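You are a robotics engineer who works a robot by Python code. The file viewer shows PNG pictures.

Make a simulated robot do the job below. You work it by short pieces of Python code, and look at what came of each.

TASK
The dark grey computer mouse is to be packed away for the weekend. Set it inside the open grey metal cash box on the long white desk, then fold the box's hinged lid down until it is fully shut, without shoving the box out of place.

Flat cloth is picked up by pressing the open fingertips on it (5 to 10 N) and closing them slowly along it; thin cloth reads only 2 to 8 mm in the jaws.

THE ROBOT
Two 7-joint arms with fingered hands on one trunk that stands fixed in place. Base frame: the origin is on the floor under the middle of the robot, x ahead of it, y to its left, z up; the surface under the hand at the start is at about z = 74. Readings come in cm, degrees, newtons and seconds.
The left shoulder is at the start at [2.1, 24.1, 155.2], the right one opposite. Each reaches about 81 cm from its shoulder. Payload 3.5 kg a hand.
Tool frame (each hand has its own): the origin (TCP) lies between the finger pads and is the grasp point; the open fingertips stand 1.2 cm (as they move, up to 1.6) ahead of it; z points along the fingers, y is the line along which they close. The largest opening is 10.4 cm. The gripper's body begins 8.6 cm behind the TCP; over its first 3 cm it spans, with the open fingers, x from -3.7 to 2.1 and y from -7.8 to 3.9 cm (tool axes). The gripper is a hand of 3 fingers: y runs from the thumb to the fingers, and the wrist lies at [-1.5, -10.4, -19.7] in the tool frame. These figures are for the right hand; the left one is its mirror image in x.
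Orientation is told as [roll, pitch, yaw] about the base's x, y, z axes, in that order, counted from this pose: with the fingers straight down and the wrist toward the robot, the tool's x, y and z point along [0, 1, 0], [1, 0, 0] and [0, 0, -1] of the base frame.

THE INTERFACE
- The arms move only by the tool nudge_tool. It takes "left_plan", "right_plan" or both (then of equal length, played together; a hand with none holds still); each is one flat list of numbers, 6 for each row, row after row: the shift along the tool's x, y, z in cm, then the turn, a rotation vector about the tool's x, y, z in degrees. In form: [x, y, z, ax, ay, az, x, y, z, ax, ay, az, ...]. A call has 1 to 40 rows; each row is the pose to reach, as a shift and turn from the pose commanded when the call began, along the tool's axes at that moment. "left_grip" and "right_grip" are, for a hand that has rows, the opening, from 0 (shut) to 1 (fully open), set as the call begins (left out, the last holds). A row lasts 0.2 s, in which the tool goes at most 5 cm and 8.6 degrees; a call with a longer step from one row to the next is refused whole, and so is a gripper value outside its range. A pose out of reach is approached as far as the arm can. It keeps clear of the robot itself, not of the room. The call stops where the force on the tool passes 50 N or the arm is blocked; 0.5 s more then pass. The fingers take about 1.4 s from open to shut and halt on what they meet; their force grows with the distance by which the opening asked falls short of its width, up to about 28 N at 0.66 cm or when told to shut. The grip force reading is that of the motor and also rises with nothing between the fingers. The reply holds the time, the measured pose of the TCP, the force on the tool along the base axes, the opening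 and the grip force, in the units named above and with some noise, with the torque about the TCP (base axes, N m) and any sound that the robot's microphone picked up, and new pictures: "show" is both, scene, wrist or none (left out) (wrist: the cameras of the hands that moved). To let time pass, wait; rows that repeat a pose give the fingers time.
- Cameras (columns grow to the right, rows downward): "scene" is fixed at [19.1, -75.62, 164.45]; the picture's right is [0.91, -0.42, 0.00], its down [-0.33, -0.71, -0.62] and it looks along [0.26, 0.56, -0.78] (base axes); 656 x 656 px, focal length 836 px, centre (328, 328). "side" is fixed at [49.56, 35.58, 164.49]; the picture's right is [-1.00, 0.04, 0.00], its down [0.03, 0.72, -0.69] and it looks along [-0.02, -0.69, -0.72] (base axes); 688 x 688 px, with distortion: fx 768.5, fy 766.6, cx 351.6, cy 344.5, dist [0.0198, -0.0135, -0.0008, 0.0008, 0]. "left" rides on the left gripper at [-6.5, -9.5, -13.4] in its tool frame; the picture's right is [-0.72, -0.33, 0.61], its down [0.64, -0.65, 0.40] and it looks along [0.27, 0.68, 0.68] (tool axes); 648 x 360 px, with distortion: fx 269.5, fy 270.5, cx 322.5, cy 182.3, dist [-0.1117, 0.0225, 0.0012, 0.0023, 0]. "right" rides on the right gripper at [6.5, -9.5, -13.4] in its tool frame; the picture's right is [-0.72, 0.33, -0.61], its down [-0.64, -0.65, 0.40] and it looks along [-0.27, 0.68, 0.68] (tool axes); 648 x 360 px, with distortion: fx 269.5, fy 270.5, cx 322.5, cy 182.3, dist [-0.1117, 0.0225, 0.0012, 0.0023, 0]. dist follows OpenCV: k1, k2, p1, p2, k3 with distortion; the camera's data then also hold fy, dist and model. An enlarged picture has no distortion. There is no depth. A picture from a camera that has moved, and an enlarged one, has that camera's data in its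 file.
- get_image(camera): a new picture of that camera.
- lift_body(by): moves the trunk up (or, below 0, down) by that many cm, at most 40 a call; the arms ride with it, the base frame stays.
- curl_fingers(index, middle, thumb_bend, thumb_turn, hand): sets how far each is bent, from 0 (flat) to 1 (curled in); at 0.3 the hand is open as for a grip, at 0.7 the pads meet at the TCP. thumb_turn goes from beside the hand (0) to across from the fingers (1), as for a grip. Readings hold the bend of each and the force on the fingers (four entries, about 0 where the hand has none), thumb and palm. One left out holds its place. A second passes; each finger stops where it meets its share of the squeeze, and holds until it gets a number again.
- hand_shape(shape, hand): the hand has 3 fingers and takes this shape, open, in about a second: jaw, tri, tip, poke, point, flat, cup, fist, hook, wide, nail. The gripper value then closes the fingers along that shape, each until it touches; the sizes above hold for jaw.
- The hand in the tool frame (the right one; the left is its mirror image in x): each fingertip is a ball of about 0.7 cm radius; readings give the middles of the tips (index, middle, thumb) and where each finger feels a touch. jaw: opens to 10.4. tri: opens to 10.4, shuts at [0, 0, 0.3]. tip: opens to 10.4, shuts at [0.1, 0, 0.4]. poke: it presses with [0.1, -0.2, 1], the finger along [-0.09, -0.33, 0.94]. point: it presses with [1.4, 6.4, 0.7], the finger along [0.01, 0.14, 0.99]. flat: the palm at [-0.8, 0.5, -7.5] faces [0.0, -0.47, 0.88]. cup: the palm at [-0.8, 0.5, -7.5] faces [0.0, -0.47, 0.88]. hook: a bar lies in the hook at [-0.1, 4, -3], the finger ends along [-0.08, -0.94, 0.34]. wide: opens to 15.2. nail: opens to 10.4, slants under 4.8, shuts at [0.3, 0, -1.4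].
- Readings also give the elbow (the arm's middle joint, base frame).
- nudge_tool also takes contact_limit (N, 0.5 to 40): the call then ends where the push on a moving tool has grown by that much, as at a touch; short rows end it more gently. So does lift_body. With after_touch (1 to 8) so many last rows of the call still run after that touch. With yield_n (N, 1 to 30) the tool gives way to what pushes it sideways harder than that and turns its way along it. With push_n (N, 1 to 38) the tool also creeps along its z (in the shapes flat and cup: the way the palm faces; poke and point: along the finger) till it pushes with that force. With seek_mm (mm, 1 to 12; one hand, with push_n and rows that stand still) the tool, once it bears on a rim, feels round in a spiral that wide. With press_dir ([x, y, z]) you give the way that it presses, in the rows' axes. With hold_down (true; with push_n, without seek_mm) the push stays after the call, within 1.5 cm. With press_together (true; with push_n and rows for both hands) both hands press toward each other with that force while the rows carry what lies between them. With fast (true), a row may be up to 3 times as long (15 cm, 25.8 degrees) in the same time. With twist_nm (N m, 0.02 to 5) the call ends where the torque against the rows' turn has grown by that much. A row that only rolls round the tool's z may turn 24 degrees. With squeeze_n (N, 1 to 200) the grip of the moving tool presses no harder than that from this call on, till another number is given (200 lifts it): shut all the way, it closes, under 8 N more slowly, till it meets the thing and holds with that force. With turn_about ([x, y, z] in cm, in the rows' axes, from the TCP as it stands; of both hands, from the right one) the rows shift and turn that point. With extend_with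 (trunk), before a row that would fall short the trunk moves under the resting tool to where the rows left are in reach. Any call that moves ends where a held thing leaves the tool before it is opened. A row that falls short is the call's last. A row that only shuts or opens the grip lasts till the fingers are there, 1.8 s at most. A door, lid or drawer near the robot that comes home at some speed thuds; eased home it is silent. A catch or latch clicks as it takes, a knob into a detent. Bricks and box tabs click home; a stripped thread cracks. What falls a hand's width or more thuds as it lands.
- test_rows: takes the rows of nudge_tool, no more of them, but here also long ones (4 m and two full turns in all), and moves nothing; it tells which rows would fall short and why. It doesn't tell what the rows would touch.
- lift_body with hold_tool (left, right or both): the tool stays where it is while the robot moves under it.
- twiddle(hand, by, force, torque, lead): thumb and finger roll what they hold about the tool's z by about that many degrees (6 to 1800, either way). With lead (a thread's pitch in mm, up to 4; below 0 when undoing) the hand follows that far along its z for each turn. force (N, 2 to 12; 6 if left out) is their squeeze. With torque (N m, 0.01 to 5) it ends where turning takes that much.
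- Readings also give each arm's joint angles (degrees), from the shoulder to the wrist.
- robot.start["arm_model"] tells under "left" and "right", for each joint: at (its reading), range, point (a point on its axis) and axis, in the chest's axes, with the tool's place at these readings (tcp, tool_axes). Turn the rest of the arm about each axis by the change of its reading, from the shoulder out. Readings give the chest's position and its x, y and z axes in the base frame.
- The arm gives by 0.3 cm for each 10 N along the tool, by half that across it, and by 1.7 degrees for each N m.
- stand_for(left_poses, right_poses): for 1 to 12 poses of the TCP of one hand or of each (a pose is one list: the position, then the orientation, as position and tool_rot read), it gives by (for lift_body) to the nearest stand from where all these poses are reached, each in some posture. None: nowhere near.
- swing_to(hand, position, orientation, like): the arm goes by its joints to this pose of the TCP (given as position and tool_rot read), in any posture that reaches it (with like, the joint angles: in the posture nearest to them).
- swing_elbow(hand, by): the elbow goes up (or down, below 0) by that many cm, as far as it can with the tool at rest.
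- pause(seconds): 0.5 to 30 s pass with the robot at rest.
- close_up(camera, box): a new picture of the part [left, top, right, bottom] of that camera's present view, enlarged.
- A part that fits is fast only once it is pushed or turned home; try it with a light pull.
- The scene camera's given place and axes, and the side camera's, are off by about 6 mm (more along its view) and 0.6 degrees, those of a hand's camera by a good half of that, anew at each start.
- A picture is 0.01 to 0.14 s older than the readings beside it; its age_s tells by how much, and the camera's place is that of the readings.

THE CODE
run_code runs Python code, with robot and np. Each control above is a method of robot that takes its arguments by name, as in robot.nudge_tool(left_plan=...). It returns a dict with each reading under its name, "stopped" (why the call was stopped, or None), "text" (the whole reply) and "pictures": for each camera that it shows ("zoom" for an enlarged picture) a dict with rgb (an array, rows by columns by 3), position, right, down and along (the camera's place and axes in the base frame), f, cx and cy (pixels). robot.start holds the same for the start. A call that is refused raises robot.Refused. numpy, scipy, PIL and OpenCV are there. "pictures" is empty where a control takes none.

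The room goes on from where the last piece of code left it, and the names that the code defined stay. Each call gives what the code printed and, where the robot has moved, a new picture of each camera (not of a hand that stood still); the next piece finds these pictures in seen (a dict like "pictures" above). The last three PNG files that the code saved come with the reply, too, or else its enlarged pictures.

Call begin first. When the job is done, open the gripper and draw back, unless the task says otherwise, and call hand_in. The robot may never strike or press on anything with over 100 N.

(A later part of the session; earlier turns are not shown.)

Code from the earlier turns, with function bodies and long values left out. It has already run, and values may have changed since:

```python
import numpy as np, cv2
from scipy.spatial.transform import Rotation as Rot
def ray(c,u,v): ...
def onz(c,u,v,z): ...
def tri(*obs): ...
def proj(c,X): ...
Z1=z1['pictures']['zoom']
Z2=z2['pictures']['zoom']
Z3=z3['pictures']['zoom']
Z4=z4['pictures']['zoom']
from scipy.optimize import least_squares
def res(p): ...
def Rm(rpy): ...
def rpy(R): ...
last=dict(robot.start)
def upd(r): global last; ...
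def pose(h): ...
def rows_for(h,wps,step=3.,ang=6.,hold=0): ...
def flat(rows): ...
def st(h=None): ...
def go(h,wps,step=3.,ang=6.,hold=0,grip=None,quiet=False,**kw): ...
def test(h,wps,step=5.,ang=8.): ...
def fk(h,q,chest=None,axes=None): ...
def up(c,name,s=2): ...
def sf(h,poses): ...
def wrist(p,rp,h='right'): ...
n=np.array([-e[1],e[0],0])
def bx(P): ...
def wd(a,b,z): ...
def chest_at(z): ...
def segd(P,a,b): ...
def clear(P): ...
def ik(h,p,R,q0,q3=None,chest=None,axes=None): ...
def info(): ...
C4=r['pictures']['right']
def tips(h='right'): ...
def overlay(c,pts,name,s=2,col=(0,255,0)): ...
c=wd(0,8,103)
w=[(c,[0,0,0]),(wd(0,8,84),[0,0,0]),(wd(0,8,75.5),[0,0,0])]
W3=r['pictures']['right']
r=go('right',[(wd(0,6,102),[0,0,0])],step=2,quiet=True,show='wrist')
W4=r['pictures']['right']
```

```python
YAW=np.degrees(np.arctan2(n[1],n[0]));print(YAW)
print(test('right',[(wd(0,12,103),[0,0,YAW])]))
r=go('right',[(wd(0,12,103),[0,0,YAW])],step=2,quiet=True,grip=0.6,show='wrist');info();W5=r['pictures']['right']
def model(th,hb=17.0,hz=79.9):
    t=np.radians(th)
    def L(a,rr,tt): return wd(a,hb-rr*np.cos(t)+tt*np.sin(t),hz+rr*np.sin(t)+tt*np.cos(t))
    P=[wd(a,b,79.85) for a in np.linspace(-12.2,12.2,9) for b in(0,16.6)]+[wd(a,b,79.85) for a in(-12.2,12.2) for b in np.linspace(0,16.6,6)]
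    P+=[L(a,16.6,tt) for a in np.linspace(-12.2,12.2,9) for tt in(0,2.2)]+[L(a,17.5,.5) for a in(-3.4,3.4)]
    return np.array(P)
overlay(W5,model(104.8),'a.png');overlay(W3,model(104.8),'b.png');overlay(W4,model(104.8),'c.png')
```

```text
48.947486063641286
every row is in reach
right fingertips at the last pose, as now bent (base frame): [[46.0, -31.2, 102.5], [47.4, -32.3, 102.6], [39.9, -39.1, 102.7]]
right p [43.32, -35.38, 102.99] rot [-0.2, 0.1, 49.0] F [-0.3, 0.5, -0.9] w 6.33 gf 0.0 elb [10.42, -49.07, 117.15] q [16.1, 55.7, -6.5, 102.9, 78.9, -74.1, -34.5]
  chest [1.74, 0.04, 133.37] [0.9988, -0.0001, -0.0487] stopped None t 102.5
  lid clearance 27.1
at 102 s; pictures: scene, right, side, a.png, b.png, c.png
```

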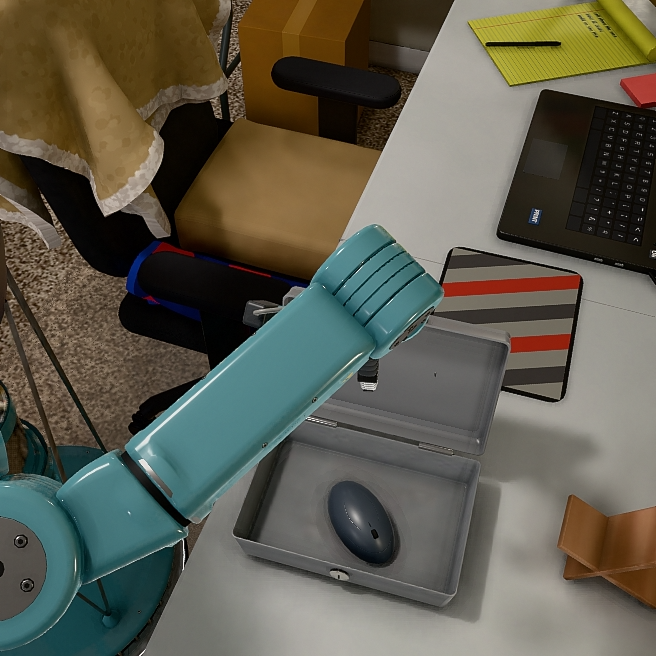

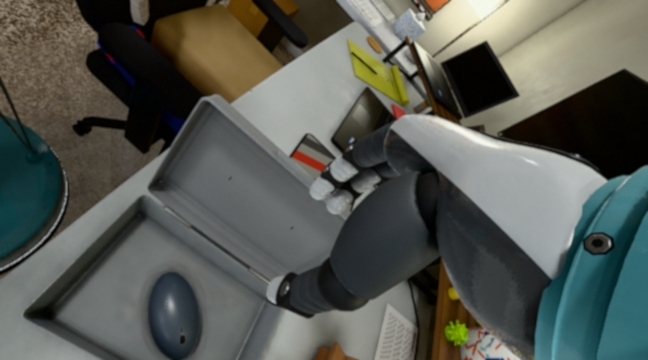

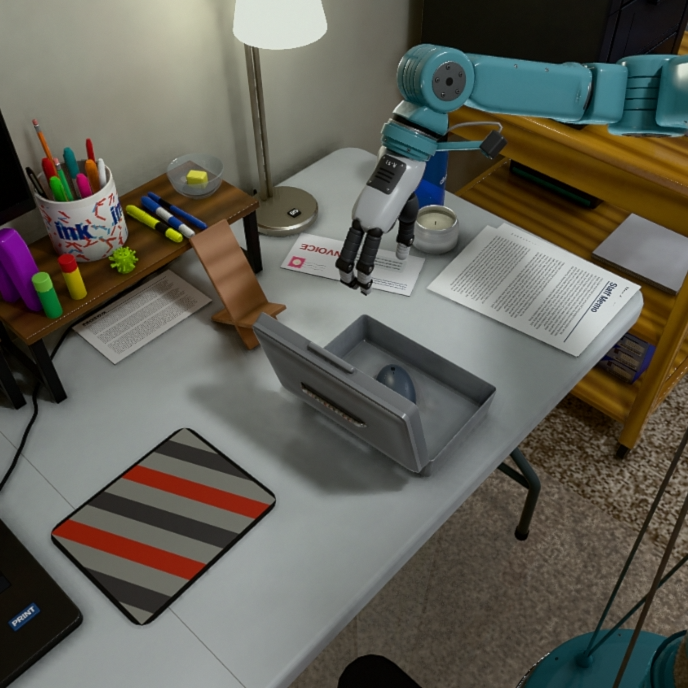

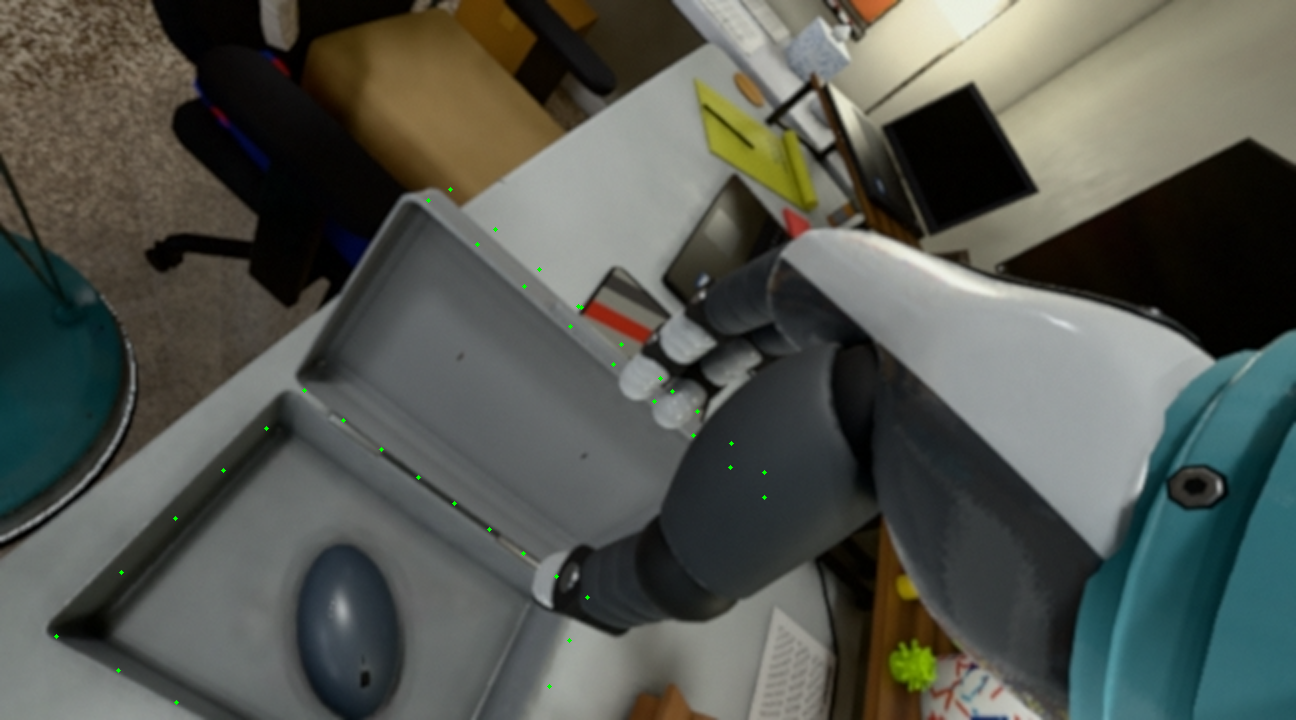

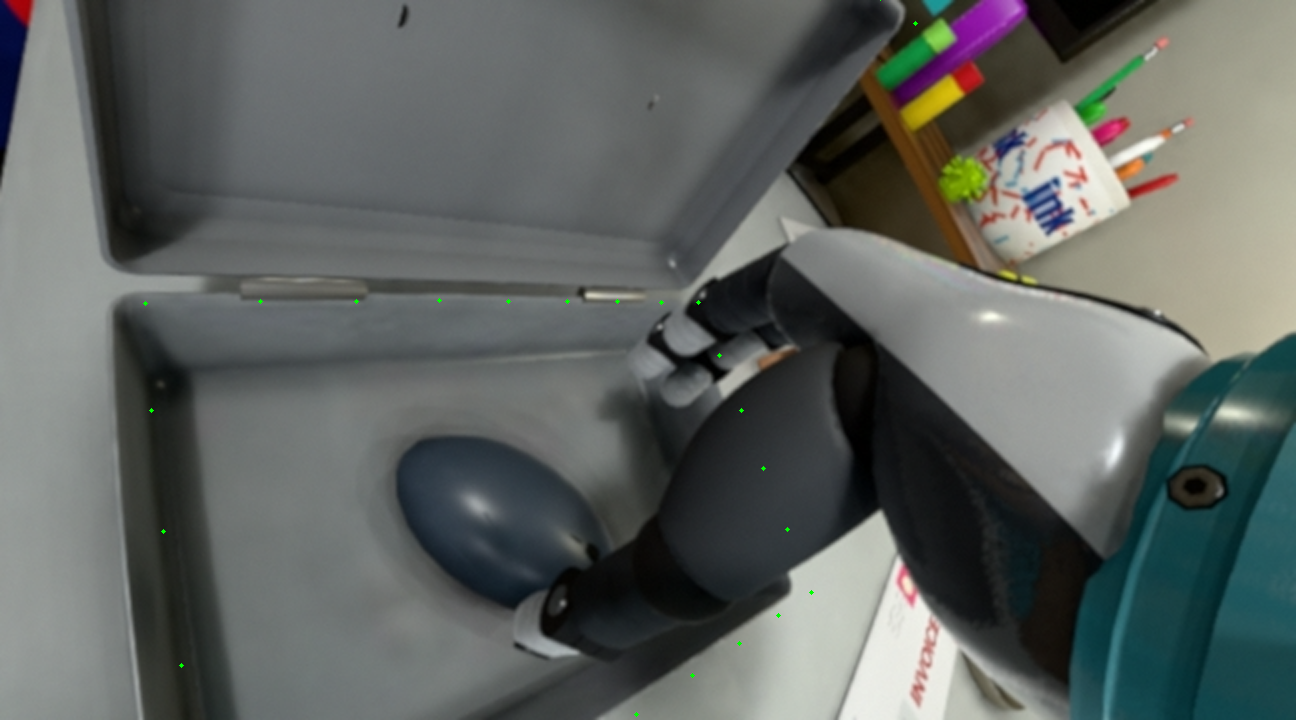

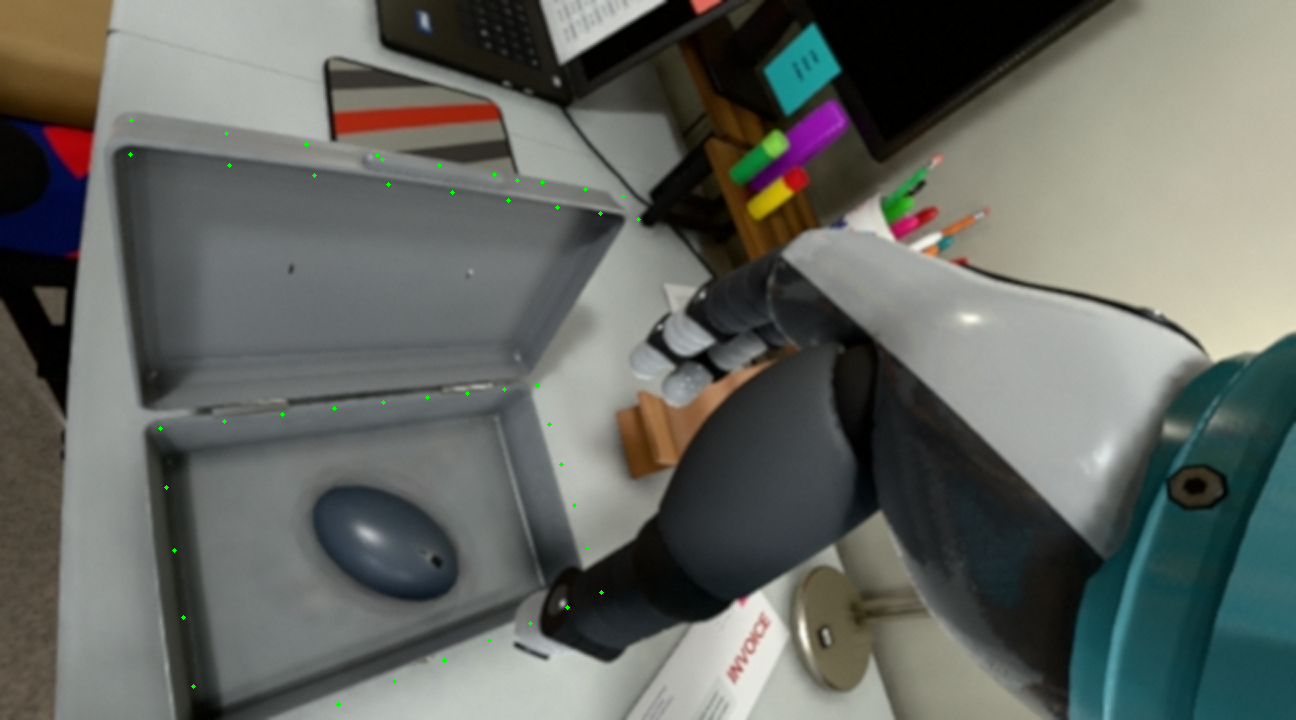

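```python
SC,SD=seen['scene'],seen['side']
def h2(u,v): return (u/2-.25,v/2-.25)
obs={
'rivL':[('w',W5,h2(461,357)),('w',W3,h2(404,16)),('w',W4,h2(291,269)),('s',Z1,(266,158))],
'rivR':[('w',W5,h2(584,456)),('w',W3,h2(652,102)),('w',W4,h2(470,273)),('s',Z1,(432,196))],
'wheel':[('w',W5,h2(365,679)),('w',W3,h2(592,551)),('w',W4,h2(437,561)),('s',SC,(374,535)),('d',SD,(393,369))],
'hLl':[('w',W3,h2(241,290)),('w',W4,h2(197,411)),('s',Z1,(186,277))],
'hLr':[('w',W3,h2(367,291)),('w',W4,h2(288,404)),('s',Z1,(247,290))],
'hRl':[('w',W3,h2(581,295)),('w',W4,h2(443,390)),('s',Z1,(401,328))],
'hRr':[('w',W3,h2(646,297)),('w',W4,h2(493,386)),('s',Z1,(464,342))],
'p1':[('s',Z3,(122,65)),('d',Z4,(280,617)),('w',C4,h2(172,214)),('w',W4,h2(333,62))],
'p2':[('s',Z3,(585,165)),('d',Z4,(32,368)),('w',C4,h2(573,294))],
'p3':[('s',Z3,(511,619)),('d',Z4,(397,76))],
'FR':[('s',Z1,(468,608)),('d',Z2,(319,164)),('w',W3,h2(789,584))],
'FL':[('s',Z1,(53,495)),('d',Z2,(631,338)),('w',W5,h2(49,630))],
'BL':[('s',Z1,(137,270)),('w',W5,h2(290,393)),('w',W3,h2(119,300)),('w',W4,h2(148,426))],
'TL':[('s',Z1,(150,46)),('d',Z2,(445,380)),('w',W5,h2(408,198)),('w',W4,h2(117,149))],
'TR':[('s',Z1,(572,142)),('d',Z2,(77,158)),('w',W4,h2(623,214))],
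'tabL':[('s',Z1,(299,70)),('d',Z2,(294,295)),('w',W4,h2(366,159))],
'tabR':[('s',Z1,(418,93)),('d',Z2,(188,233)),('w',W4,h2(504,182))],
'wheel0':[('s',Z3,(472,355)),('d',Z4,(290,181)),('w',C4,h2(595,535))],
}
def fix(c,x):
    M=np.array([c['right'],c['down'],c['along']]).T
    M2=M@Rot.from_rotvec(np.radians(x[3:])).as_matrix()
    d=dict(c);d['position']=np.array(c['position'])+M@x[:3];d['right'],d['down'],d['along']=M2.T;return d
keys=list(obs);X0=np.array([tri(*[(c,*uv) for _,c,uv in obs[k]])[0] for k in keys])
def resid(x):
    cal={'w':x[:6],'s':x[6:12],'d':x[12:18]};P=x[18:].reshape(-1,3);o=[]
    for k,X in zip(keys,P):
        for t,c,uv in obs[k]:
            sg=1.2 if t=='w' else c['f']/800
            o+=list((proj(fix(c,cal[t]),X)[0]-uv)/sg)
    o+=list(x[:6]/.35)+list(x[6:18]/.6)
    return np.array(o)
s=least_squares(resid,np.r_[np.zeros(18),X0.ravel()],loss='soft_l1')
CAL={'w':s.x[:6],'s':s.x[6:12],'d':s.x[12:18]};print({k:v.round(2) for k,v in CAL.items()},np.std(s.fun))
PT=dict(zip(keys,s.x[18:].reshape(-1,3)))
for k in keys:print(k,PT[k].round(2),bx(PT[k]).round(2))
```

```text
{'w': array([ 0.79,  0.36,  0.12,  0.06,  0.03, -0.02]), 's': array([ 0.01,  0.05, -0.33,  0.16,  0.16,  0.27]), 'd': array([ 0.22, -0.14,  0.83, -0.14, -0.2 ,  0.1 ])} 0.7970004321644034
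rivL [ 45.54 -24.75  87.61] [-5.1  21.48 87.61]
rivR [ 53.45 -31.55  87.48] [ 5.32 21.55 87.48]
wheel [ 40.71 -42.06  77.77] [ 2.62  5.25 77.77]
hLl [ 39.68 -25.62  79.2 ] [-8.95 16.98 79.2 ]
hLr [ 42.63 -28.46  79.59] [-4.86 16.77 79.59]
hRl [ 50.12 -35.1   79.59] [ 5.15 16.68 79.59]
hRr [ 52.95 -37.86  79.96] [ 9.09 16.46 79.96]
p1 [73.3  -5.3  74.51] [ 3.06 54.38 74.51]
p2 [ 87.   -17.96  74.49] [21.7  53.83 74.49]
p3 [ 71.66 -34.63  74.56] [21.08 31.18 74.56]
FR [ 44.66 -52.23  79.54] [12.27  0.18 79.54]
FL [ 26.45 -36.28  79.75] [-11.93   0.24  79.75]
BL [ 36.95 -23.87  79.38] [-12.16  16.51  79.38]
TL [ 40.16 -20.41  95.78] [-12.01  21.22  95.78]
TR [ 58.55 -36.47  95.73] [12.4  21.18 95.73]
tabL [ 47.18 -25.73  96.25] [-3.22 21.82 96.25]
tabR [ 52.43 -30.24  96.23] [ 3.7  21.87 96.23]
wheel0 [ 75.34 -25.91  77.69] [18.13 40.18 77.69]
at 102 s; pictures: none, as the robot has not moved
```

```python
HB,HZ,AA=16.75,79.6,-1.8
def Lp(th,rr,tt,a=AA):
    t=np.radians(th);return wd(a,HB-rr*np.cos(t)+tt*np.sin(t),HZ+rr*np.sin(t)+tt*np.cos(t))
def Rh(phi): return Rm([0,-phi,YAW])
print(Rh(50).round(2))
def phi_of(th): return np.interp(th,[0,30,65,105],[50,42,22,0])
def cage(th,rr=15.3,tt=1.1):
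    R=Rh(phi_of(th));return (Lp(th,rr,tt)-.3*R[:,2],R)
def under(th,rr,tt,thumb):
    R=Rh(phi_of(th));return (Lp(th,rr,tt)-R@np.array(thumb),R)
w=[(wd(AA,22.1,101),Rh(0)),(wd(AA,22.1,94.3),Rh(0))]+[cage(t) for t in(100,90,80,70,60)]+[under(t,17.5,-.7,[0,-3,.3]) for t in(50,40,30,20,10,0,-3)]
print(test('right',w))
q=np.array(last['right_joint angles'])
for p,R in w:
    q,err=ik('right',p,R,q);P,_=fk('right',q);print(q.round(0),round(err,2),P[3].round(0),P[5].round(0))
r=go('right',w[:1],step=1.5,quiet=True,grip=0.48,hold=3,show='both');info()
```

```text
[[-0.75  0.42  0.5 ]
 [ 0.66  0.48  0.58]
 [ 0.    0.77 -0.64]]
right hand would fall short: row 16, 17 (row 16: the arm is stretched; short by 3.1 cm and 3.0 degrees; the last pose is in reach with the trunk moved by -15.0 cm; with extend_with the robot looks for a place from which the rows are in reach)
right fingertips at the last pose, as now bent (base frame): [[35.9, -39.7, 83.1], [37.2, -40.8, 83.1], [33.0, -43.9, 77.3]]
[ 30.  41. -20.  98.  65. -76. -27.] 0.0 [ 17. -43. 114.] [ 43. -35. 121.]
[ 25.  38. -21.  91.  63. -68. -34.] 0.0 [ 16. -42. 112.] [ 43. -35. 114.]
[ 21.  41. -18.  93.  66. -65. -36.] 0.0 [ 14. -43. 112.] [ 41. -37. 114.]
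[ 13.  44. -11.  96.  74. -61. -43.] 0.0 [ 10. -44. 112.] [ 38. -41. 113.]
[  5.  44.  -3.  96.  82. -59. -52.] 0.0 [  7. -45. 112.] [ 35. -44. 112.]
[ -2.  43.   5.  94.  91. -59. -63.] 0.0 [  5. -45. 111.] [ 33. -47. 110.]
[ -6.  39.  12.  90.  99. -62. -75.] 0.0 [  3. -44. 110.] [ 30. -50. 107.]
[ -9.  38.  19.  86. 106. -66. -84.] 0.0 [  1. -43. 110.] [ 27. -53. 106.]
[ -8.  35.  22.  76. 112. -73. -95.] 0.0 [  2. -42. 109.] [ 25. -55. 102.]
[  -4.   33.   23.   62.  116.  -81. -107.] 0.0 [  3. -41. 108.] [ 23. -57.  98.]
[   2.   33.   22.   46.  117.  -88. -117.] 0.0 [  6. -41. 109.] [ 22. -59.  94.]
[  19.   36.   13.   11.  117.  -97. -135.] 0.35 [ 13. -42. 111.] [ 22. -59.  90.]
[  17.   34.   13.   11.  119.  -96. -138.] 2.85 [ 12. -42. 110.] [ 20. -58.  89.]
[  16.   34.   13.   11.  119.  -95. -138.] 3.4 [ 12. -41. 110.] [ 20. -57.  88.]
right p [48.46, -26.31, 101.16] rot [0.0, -0.3, 48.9] F [0.4, -1.1, 0.3] w 4.96 gf 0.1 elb [16.61, -43.34, 113.86] q [30.4, 42.0, -20.9, 98.1, 65.7, -74.7, -26.4]
  chest [1.72, 0.04, 133.37] [0.9988, 0.0, -0.0485] stopped None t 104.6
  lid clearance 20.5
at 105 s; pictures: scene, right, side
```

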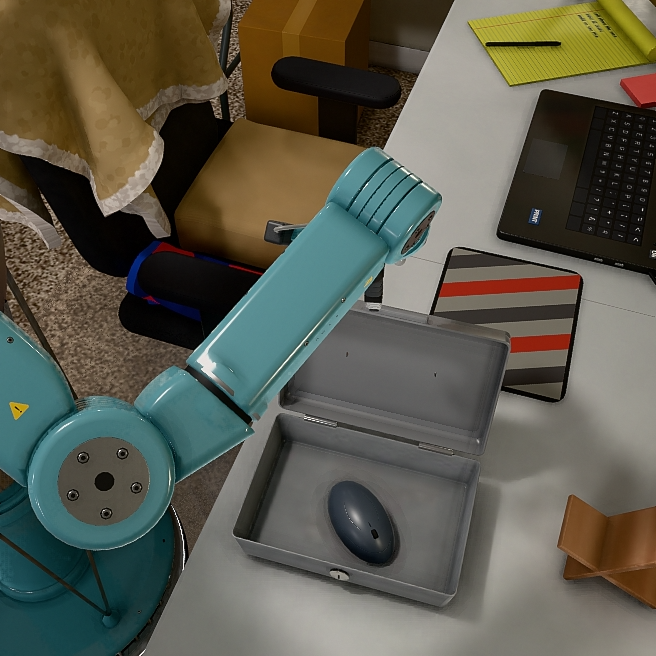

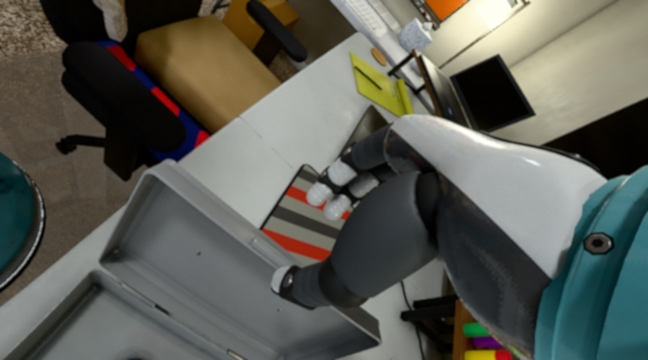

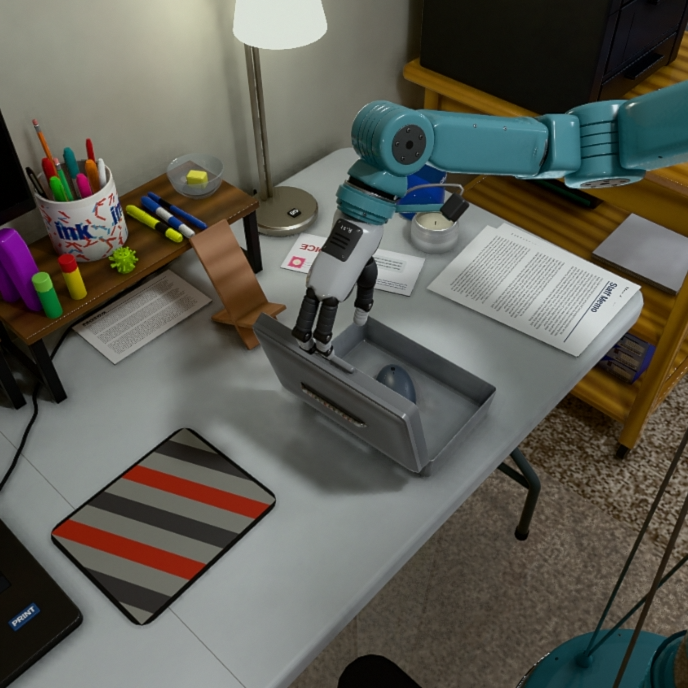

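```python
r=upd(robot.lift_body(by=-9,hold_tool='right'));info();st('left')
print(test('right',w[1:]))
r=go('right',[(wd(AA,22.1,94.3),Rh(0))],step=.5,quiet=True,contact_limit=3,show='both');info()
print(bx(tips()).round(2),r['right_finger forces'],r.get('right_touch'))
robot.close_up(camera='side',box=[250,260,450,460])
robot.close_up(camera='right',box=[150,100,430,340])
```

```text
right p [48.46, -26.35, 101.15] rot [0.0, -0.3, 48.9] F [0.1, -0.6, 0.8] w 4.96 gf 0.1 elb [19.97, -44.78, 107.63] q [39.2, 45.0, -16.4, 107.5, 70.2, -86.2, -17.5]
  chest [3.53, -0.04, 124.62] [0.9952, 0.0, -0.0981] stopped None t 106.7
  lid clearance 20.5
left p [34.99, 12.94, 182.93] rot [150.4, -48.8, -160.4] F [0.4, 0.2, 1.0] w 8.67 gf 0.0 elb [32.08, 29.32, 138.15] q [117.9, 11.8, -18.0, 90.0, 20.7, -32.3, 1.0]
  chest [3.53, -0.04, 124.62] [0.9952, 0.0, -0.0981] stopped None t 106.7
every row is in reach
right fingertips at the last pose, as now bent (base frame): [[35.6, -40.2, 82.8], [36.9, -41.3, 82.8], [33.2, -43.8, 77.8]]
right p [48.52, -26.49, 94.31] rot [-0.2, 0.1, 49.0] F [0.1, 0.4, 0.2] w 4.96 gf 0.1 elb [17.66, -44.14, 105.41] q [31.5, 43.7, -18.2, 104.1, 66.0, -78.0, -23.0]
  chest [3.51, -0.05, 124.61] [0.9952, 0.0, -0.0979] stopped None t 110.0
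  lid clearance 14.2
[[-2.32 25.31 93.92]
 [-0.62 25.29 93.91]
 [-1.7  18.88 94.04]] [0.0, 0.0, 0.1, 0.1, 0.1, 0.0] None
at 110 s; pictures: scene, right, left, side, 205_zoom.png, 206_zoom.png
```

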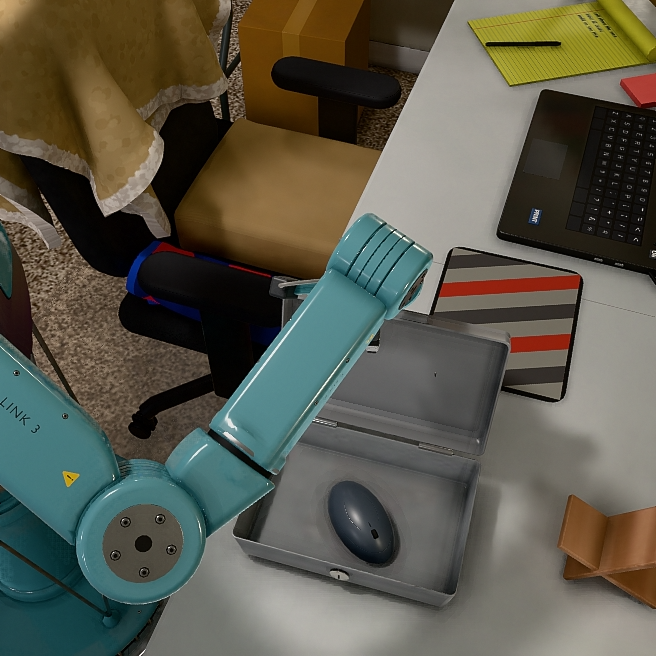

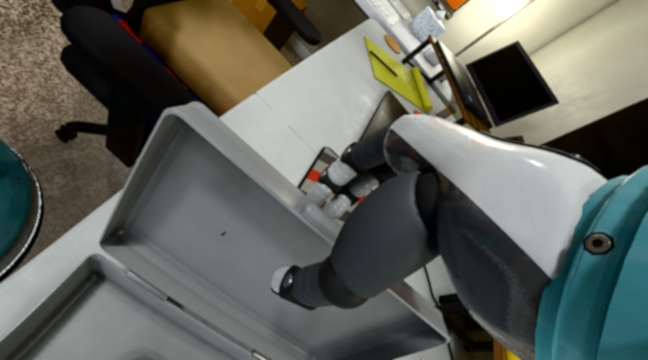

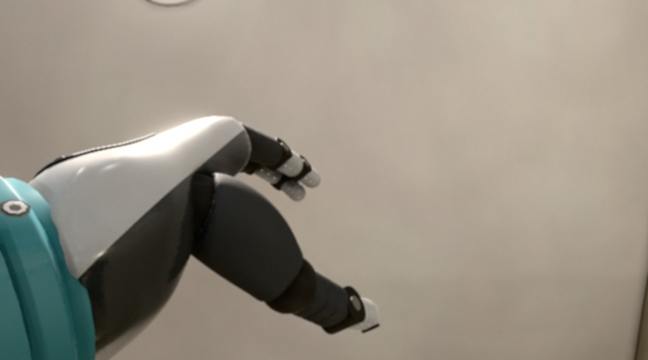

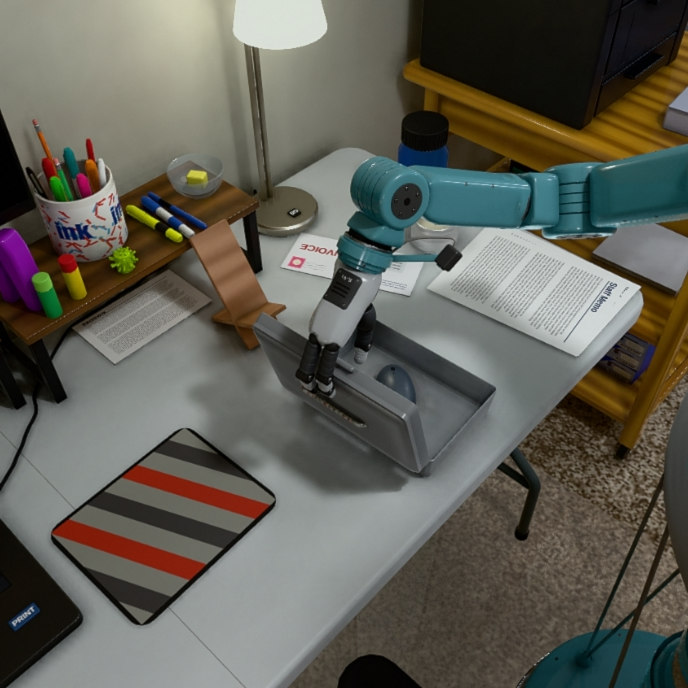

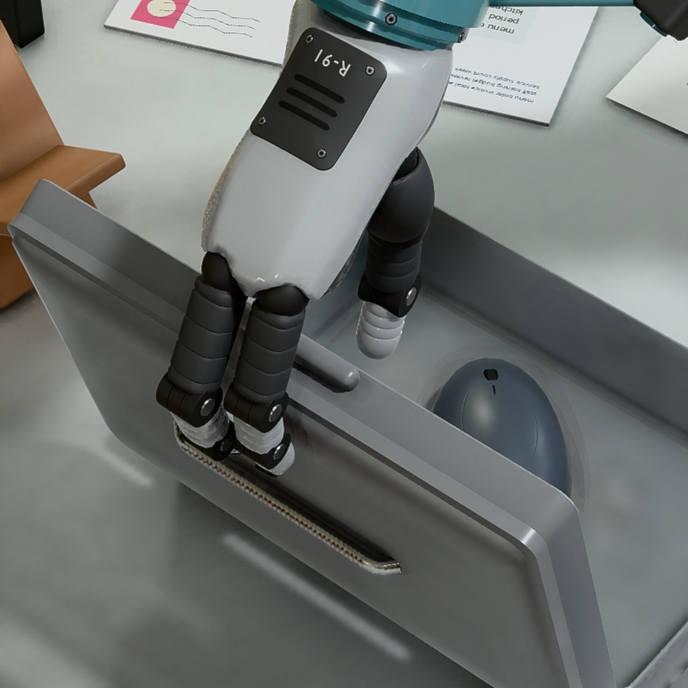

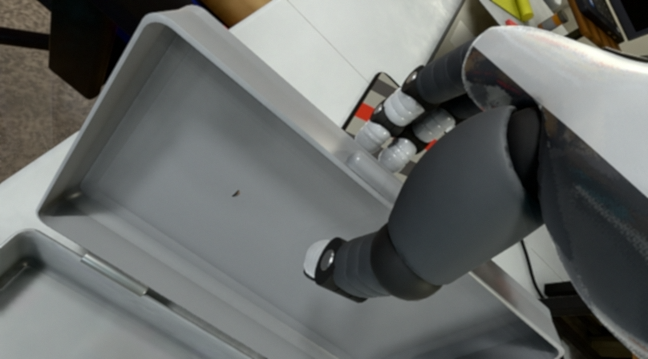

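```python
def lidinfo(r):
    T=bx(tips());d=T[:,1:]-[HB,HZ]
    print(' tips b,z',T[:,1:].round(2).tolist(),'r',np.hypot(*d.T).round(2),'ang',np.degrees(np.arctan2(d[:,1],-d[:,0])).round(1))
    print(' ff',r['right_finger forces'],'touch',r.get('right_touch'),'F',r['right_ft_force'],'w',r['right_width'],'stop',r['stopped'],[l for l in r['text'].split('\n') if 'sound' in l or 'heard' in l or 'reach' in l])
r=upd(robot.nudge_tool(right_plan=[0.]*6*4,right_grip=0.33));lidinfo(r)
r=go('right',[cage(t) for t in np.arange(104,91,-2)],step=.4,ang=2,quiet=True,contact_limit=4,show='both');info();lidinfo(r)
robot.close_up(camera='right',box=[150,100,430,340])
```

```text
tips b,z [[24.61, 93.92], [24.68, 93.96], [19.76, 94.03]] r [16.34 16.41 14.75] ang [118.8 118.9 101.8]
 ff [0.7, 0.4, 0.1, 0.0, 0.1, 0.0] touch [[0.6, 1.88, 0.19], [-1.11, 1.89, 0.15], None] F [1.4, 0.6, 0.1] w 3.57 stop None []
right p [45.79, -29.52, 95.07] rot [0.3, -6.8, 48.6] F [-0.4, 0.6, 0.1] w 3.63 gf 0.1 elb [12.22, -46.61, 105.74] q [18.1, 49.9, -6.3, 109.2, 75.3, -70.6, -28.9]
  chest [3.52, -0.04, 124.61] [0.9952, 0.0, -0.098] stopped None t 114.9
  lid clearance 17.6
 tips b,z [[20.44, 94.94], [20.47, 94.92], [15.68, 94.5]] r [15.77 15.76 14.93] ang [103.5 103.6  85.9]
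 ff [0.3, 0.2, 0.1, 0.0, 0.0, 0.0] touch [[0.57, 1.81, 0.36], None, None] F [-0.4, 0.6, 0.1] w 3.63 stop None []
at 115 s; pictures: scene, right, side, 210_zoom.png
```

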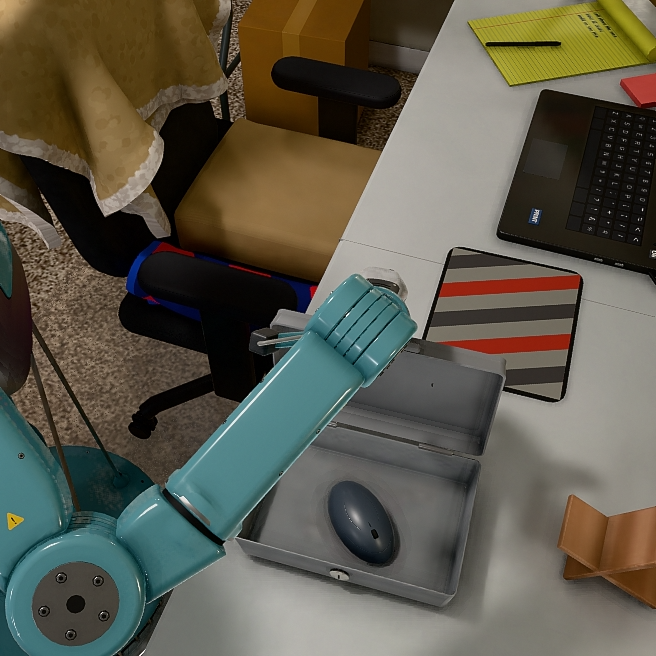

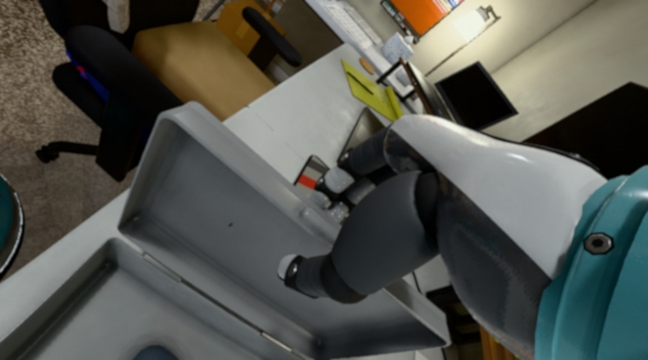

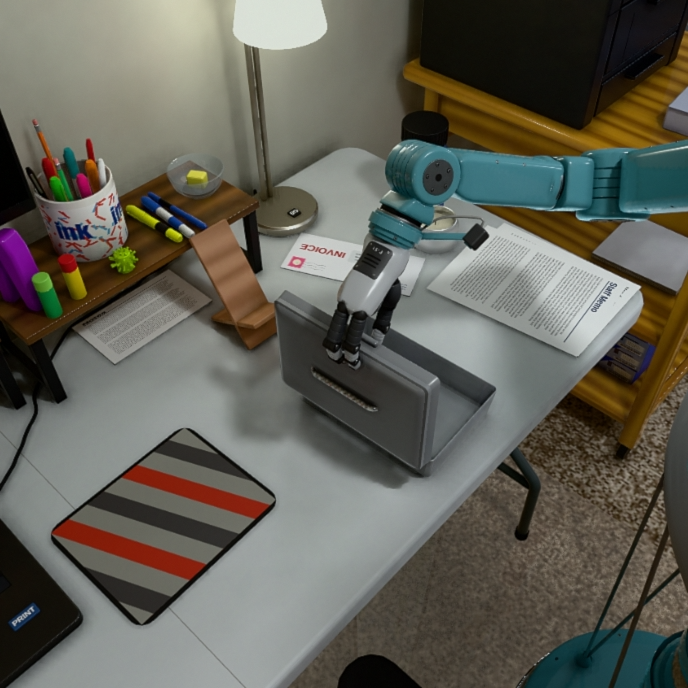

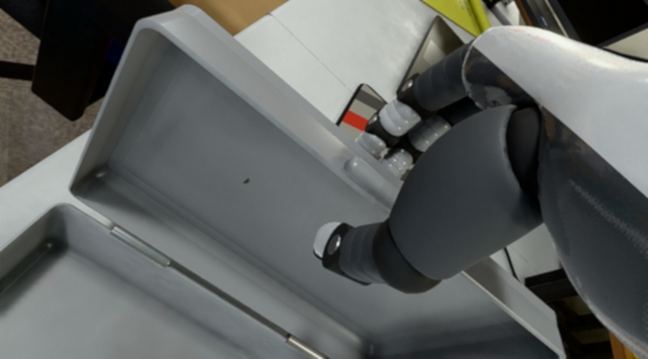

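```python
r=go('right',[cage(t,15.5) for t in np.arange(90,73,-2)],step=.4,ang=2,quiet=True,contact_limit=4);info();lidinfo(r)
if not r['stopped']:
    r=go('right',[cage(t,15.6) for t in np.arange(72,57,-2)],step=.4,ang=2,quiet=True,contact_limit=4,show='both');info();lidinfo(r)
r=upd(robot.pause(seconds=1));lidinfo(r)
robot.close_up(camera='right',box=[150,100,430,340])
robot.close_up(camera='side',box=[270,260,510,500])
```

```text
right p [42.57, -32.59, 94.99] rot [-0.2, -17.2, 49.0] F [-0.5, 0.3, 0.3] w 3.46 gf 0.1 elb [6.02, -47.4, 105.06] q [-1.2, 49.6, 12.0, 110.7, 88.2, -63.9, -44.1]
  chest [3.52, -0.04, 124.61] [0.9952, 0.0, -0.098] stopped None t 119.0
  lid clearance 22.2
 tips b,z [[16.0, 95.28], [16.03, 95.29], [11.37, 93.96]] r [15.7  15.71 15.33] ang [87.3 87.4 69.5]
 ff [0.1, 0.0, 0.0, 0.0, 0.4, 0.0] touch [None, None, [0.05, -2.08, -0.66]] F [-0.5, 0.3, 0.3] w 3.46 stop None []
right p [40.38, -36.39, 93.82] rot [0.1, -26.4, 48.8] F [0.2, -0.1, -0.3] w 3.39 gf 0.0 elb [2.43, -45.32, 103.37] q [-9.9, 43.0, 24.3, 104.5, 100.3, -66.4, -62.2]
  chest [3.51, -0.05, 124.61] [0.9952, 0.0, -0.0979] stopped None t 122.9
  lid clearance 26.5
 tips b,z [[11.62, 94.49], [11.64, 94.5], [7.26, 92.44]] r [15.75 15.75 15.97] ang [71.  71.1 53.5]
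 ff [0.1, 0.1, 0.0, 0.1, 1.0, 0.1] touch [None, None, [-0.02, -1.99, -0.04]] F [0.2, -0.1, -0.3] w 3.39 stop None []
 tips b,z [[11.64, 94.51], [11.67, 94.52], [7.11, 92.4]] r [15.77 15.76 16.02] ang [71.1 71.2 53. ]
 ff [0.1, 0.1, 0.0, 0.1, 0.9, 0.0] touch [None, None, [-0.01, -2.05, -0.13]] F [0.3, 0.2, -1.1] w 3.38 stop None []
at 124 s; pictures: scene, right, side, 215_zoom.png, 216_zoom.png
```

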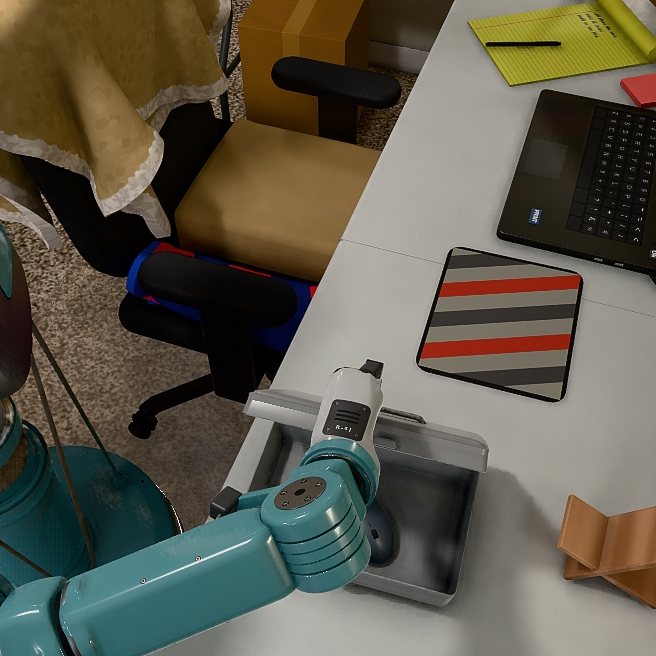

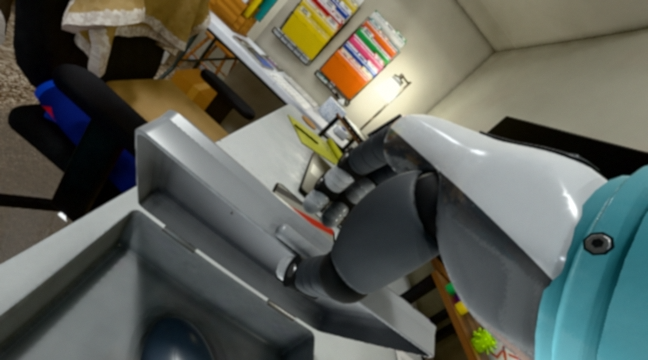

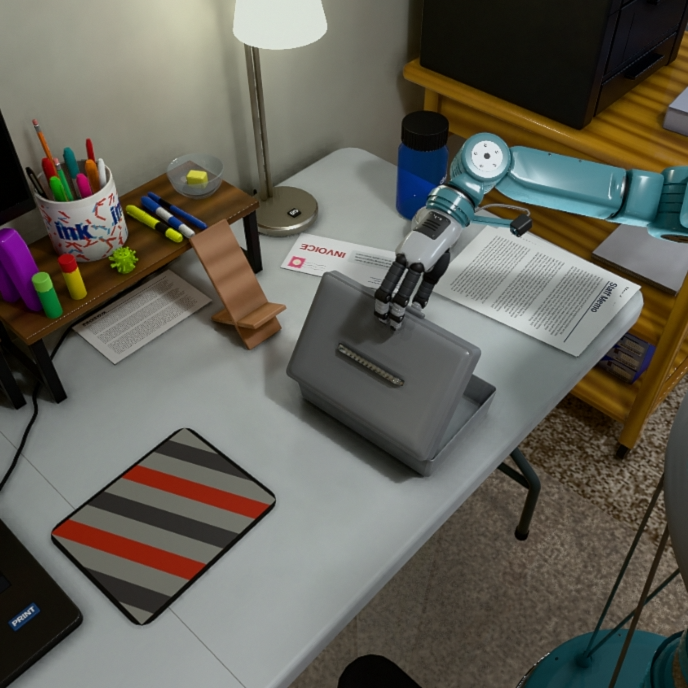

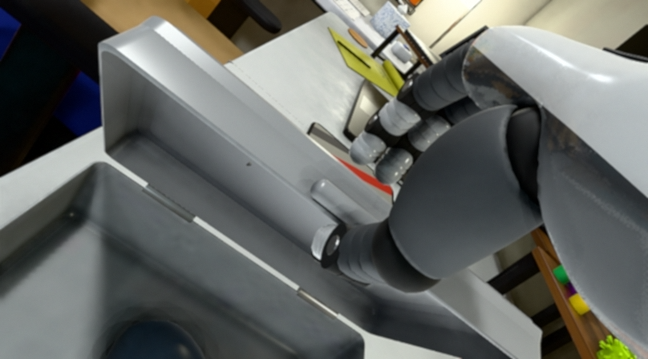

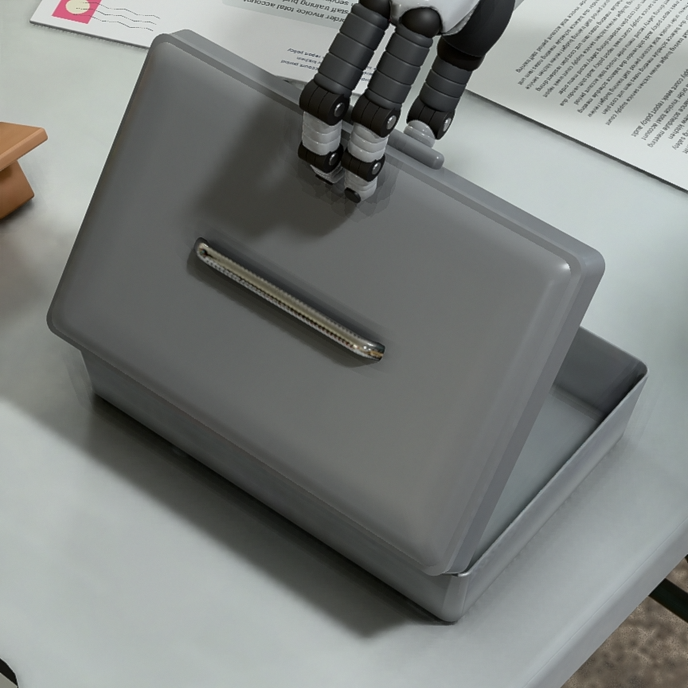

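```python
def contact(r):
    t=r.get('right_touch')
    if t and t[2] is not None:
        p,R=pose('right');c=bx(p+R@np.array(t[2]));d=c[1:]-[HB,HZ]
        print(' thumb contact',c.round(2),'r',np.hypot(*d).round(2),'ang',np.degrees(np.arctan2(d[1],-d[0])).round(1))
r=upd(robot.nudge_tool(right_plan=[0.]*6*4,right_grip=0.46));lidinfo(r);contact(r)
def tp_(ang,rr):
    R=Rh(phi_of(ang+4));return (Lp(ang,rr,0)-R@np.array(last['right_fingertips'][2]),R)
T=bx(tips())[2];d=T[1:]-[HB,HZ];a0=np.degrees(np.arctan2(d[1],-d[0]));r0=np.hypot(*d)
path=[tp_(a,np.interp(a,[28,a0],[16.8,r0])) for a in np.linspace(a0-1.5,28,14)]
r=go('right',path,step=.5,ang=2,quiet=True,contact_limit=4,show='both');info();lidinfo(r);contact(r)
robot.close_up(camera='right',box=[150,120,430,360])
robot.close_up(camera='side',box=[290,260,530,500])
```

```text
tips b,z [[12.22, 94.86], [12.19, 94.91], [6.57, 92.13]] r [15.92 15.97 16.15] ang [73.5 73.4 50.9]
 ff [0.1, 0.0, 0.0, 0.1, 1.2, 0.0] touch [None, None, [0.11, -2.56, -0.01]] F [-0.7, 0.6, -1.3] w 4.79 stop None []
 thumb contact [-1.46  7.05 92.68] r 16.29 ang 53.4
right p [36.52, -39.93, 89.81] rot [0.2, -40.8, 49.2] F [-0.5, -1.8, -1.5] w 4.79 gf 0.1 elb [0.67, -41.73, 100.32] q [-12.0, 33.3, 32.8, 87.5, 114.7, -77.8, -87.7]
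  chest [3.52, -0.06, 124.61] [0.9952, 0.0, -0.0979] stopped None t 129.2
  lid clearance 31.8
 tips b,z [[6.63, 91.54], [6.6, 91.58], [1.84, 87.5]] r [15.65 15.7  16.87] ang [49.7 49.7 27.9]
 ff [0.0, 0.0, 0.1, 0.0, 1.8, 0.1] touch [None, None, [-0.04, -2.6, 0.42]] F [-0.5, -1.8, -1.5] w 4.79 stop None []
 thumb contact [-1.89  2.42 87.79] r 16.51 ang 29.8
at 129 s; pictures: scene, right, side, 220_zoom.png, 221_zoom.png
```

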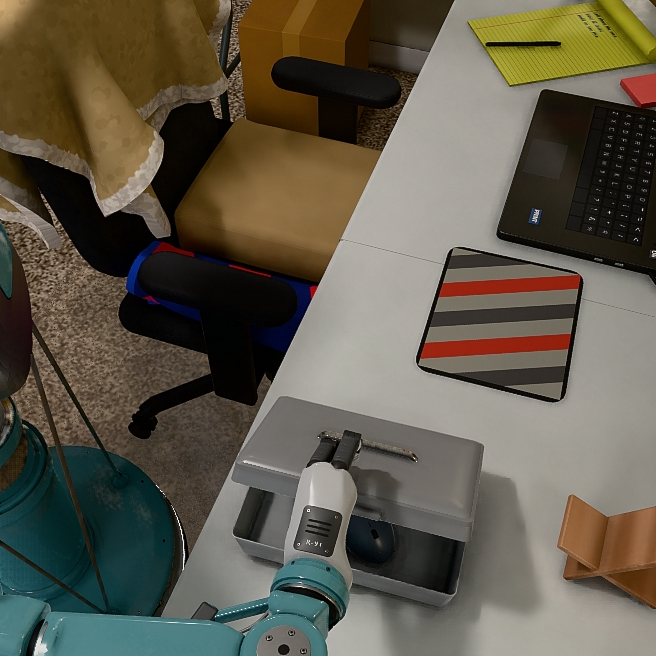

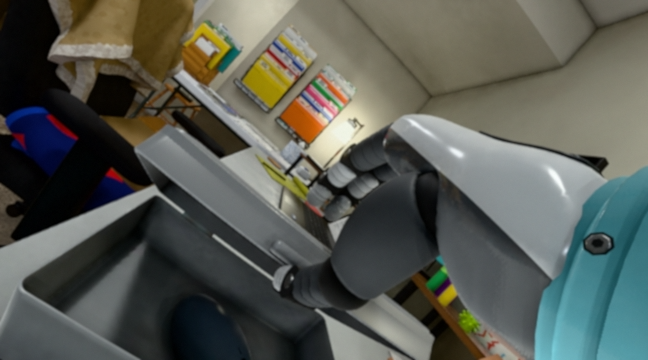

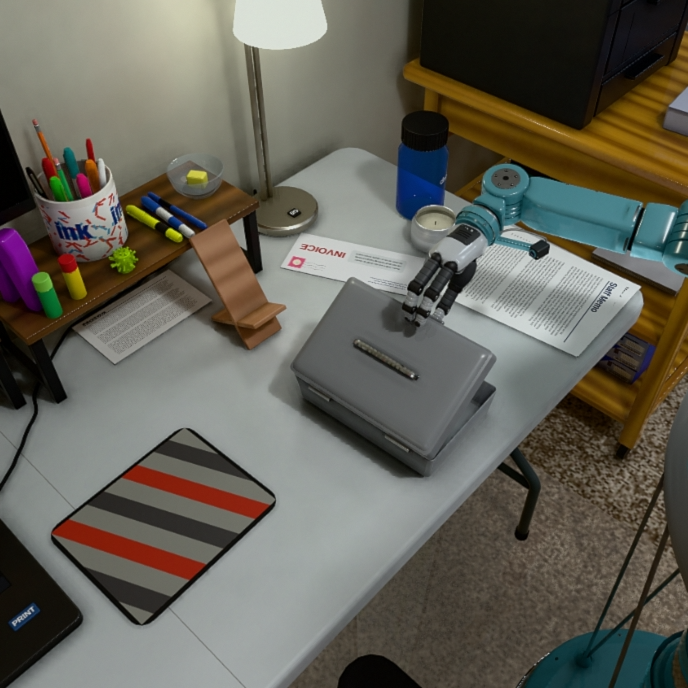

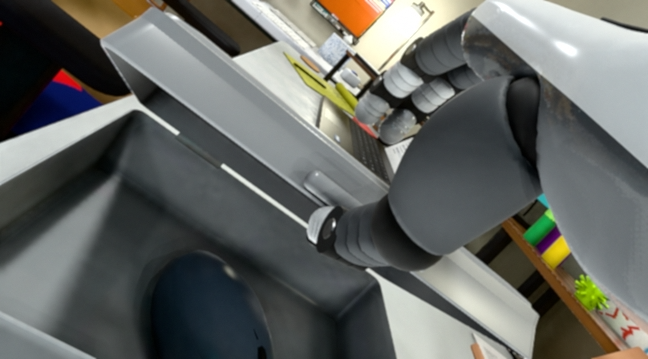

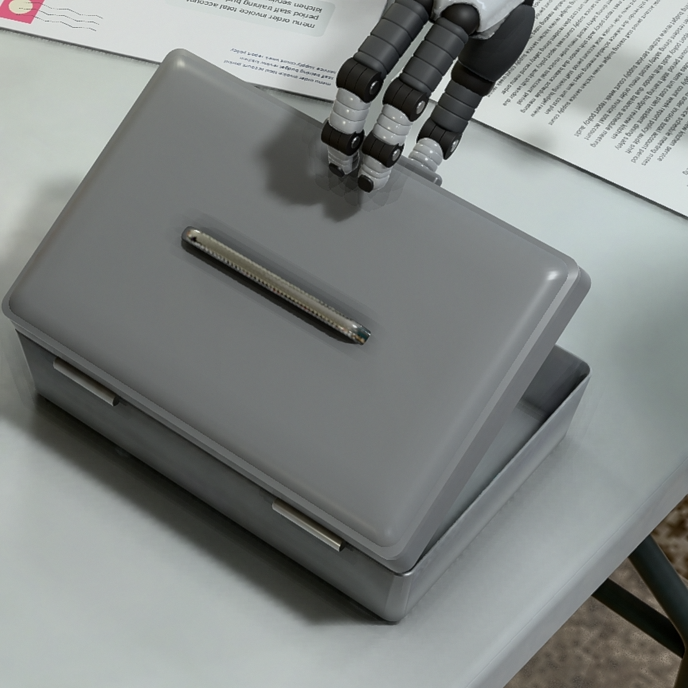

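```python
path=[tp_(a,np.interp(a,[6,28],[16.95,16.87])) for a in np.linspace(26.5,6,16)]
print(test('right',[path[7],path[-1],tp_(-5,17.5)]))
r=go('right',path,step=.6,ang=2,quiet=True,contact_limit=4,show='both');info();lidinfo(r);contact(r)
r=upd(robot.pause(seconds=.6));lidinfo(r);contact(r)
robot.close_up(camera='right',box=[190,190,370,350])
robot.close_up(camera='scene',box=[220,420,500,656])
```

```text
every row is in reach
right fingertips at the last pose, as now bent (base frame): [[35.9, -40.2, 82.9], [37.2, -41.3, 82.9], [33.6, -43.7, 78.1]]
right p [35.13, -41.87, 83.93] rot [0.1, -47.3, 48.5] F [-0.3, -1.1, -2.1] w 4.78 gf 0.1 elb [3.04, -40.63, 99.19] q [-5.5, 30.8, 31.9, 65.3, 118.0, -87.5, -104.9]
  chest [3.52, -0.07, 124.61] [0.9952, 0.0, -0.098] stopped None t 132.8
  lid clearance 32.7
 tips b,z [[4.05, 85.93], [3.99, 85.97], [-0.17, 81.33]] r [14.19 14.26 17.01] ang [26.5 26.5  5.9]
 ff [0.0, 0.0, 0.1, 0.0, 2.2, 0.0] touch [None, None, [-0.05, -2.68, -0.13]] F [-0.3, -1.1, -2.1] w 4.78 stop None []
 thumb contact [-1.67 -0.18 82.05] r 17.11 ang 8.2
 tips b,z [[4.08, 85.94], [4.03, 85.98], [-0.14, 81.43]] r [14.17 14.23 16.99] ang [26.6 26.6  6.2]
 ff [0.0, 0.0, 0.0, 0.0, 2.2, 0.0] touch [None, None, [-0.03, -2.68, -0.13]] F [0.2, -0.6, -1.7] w 4.82 stop None []
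 thumb contact [-1.69 -0.15 82.06] r 17.08 ang 8.3
at 133 s; pictures: scene, right, side, 226_zoom.png, 227_zoom.png
```

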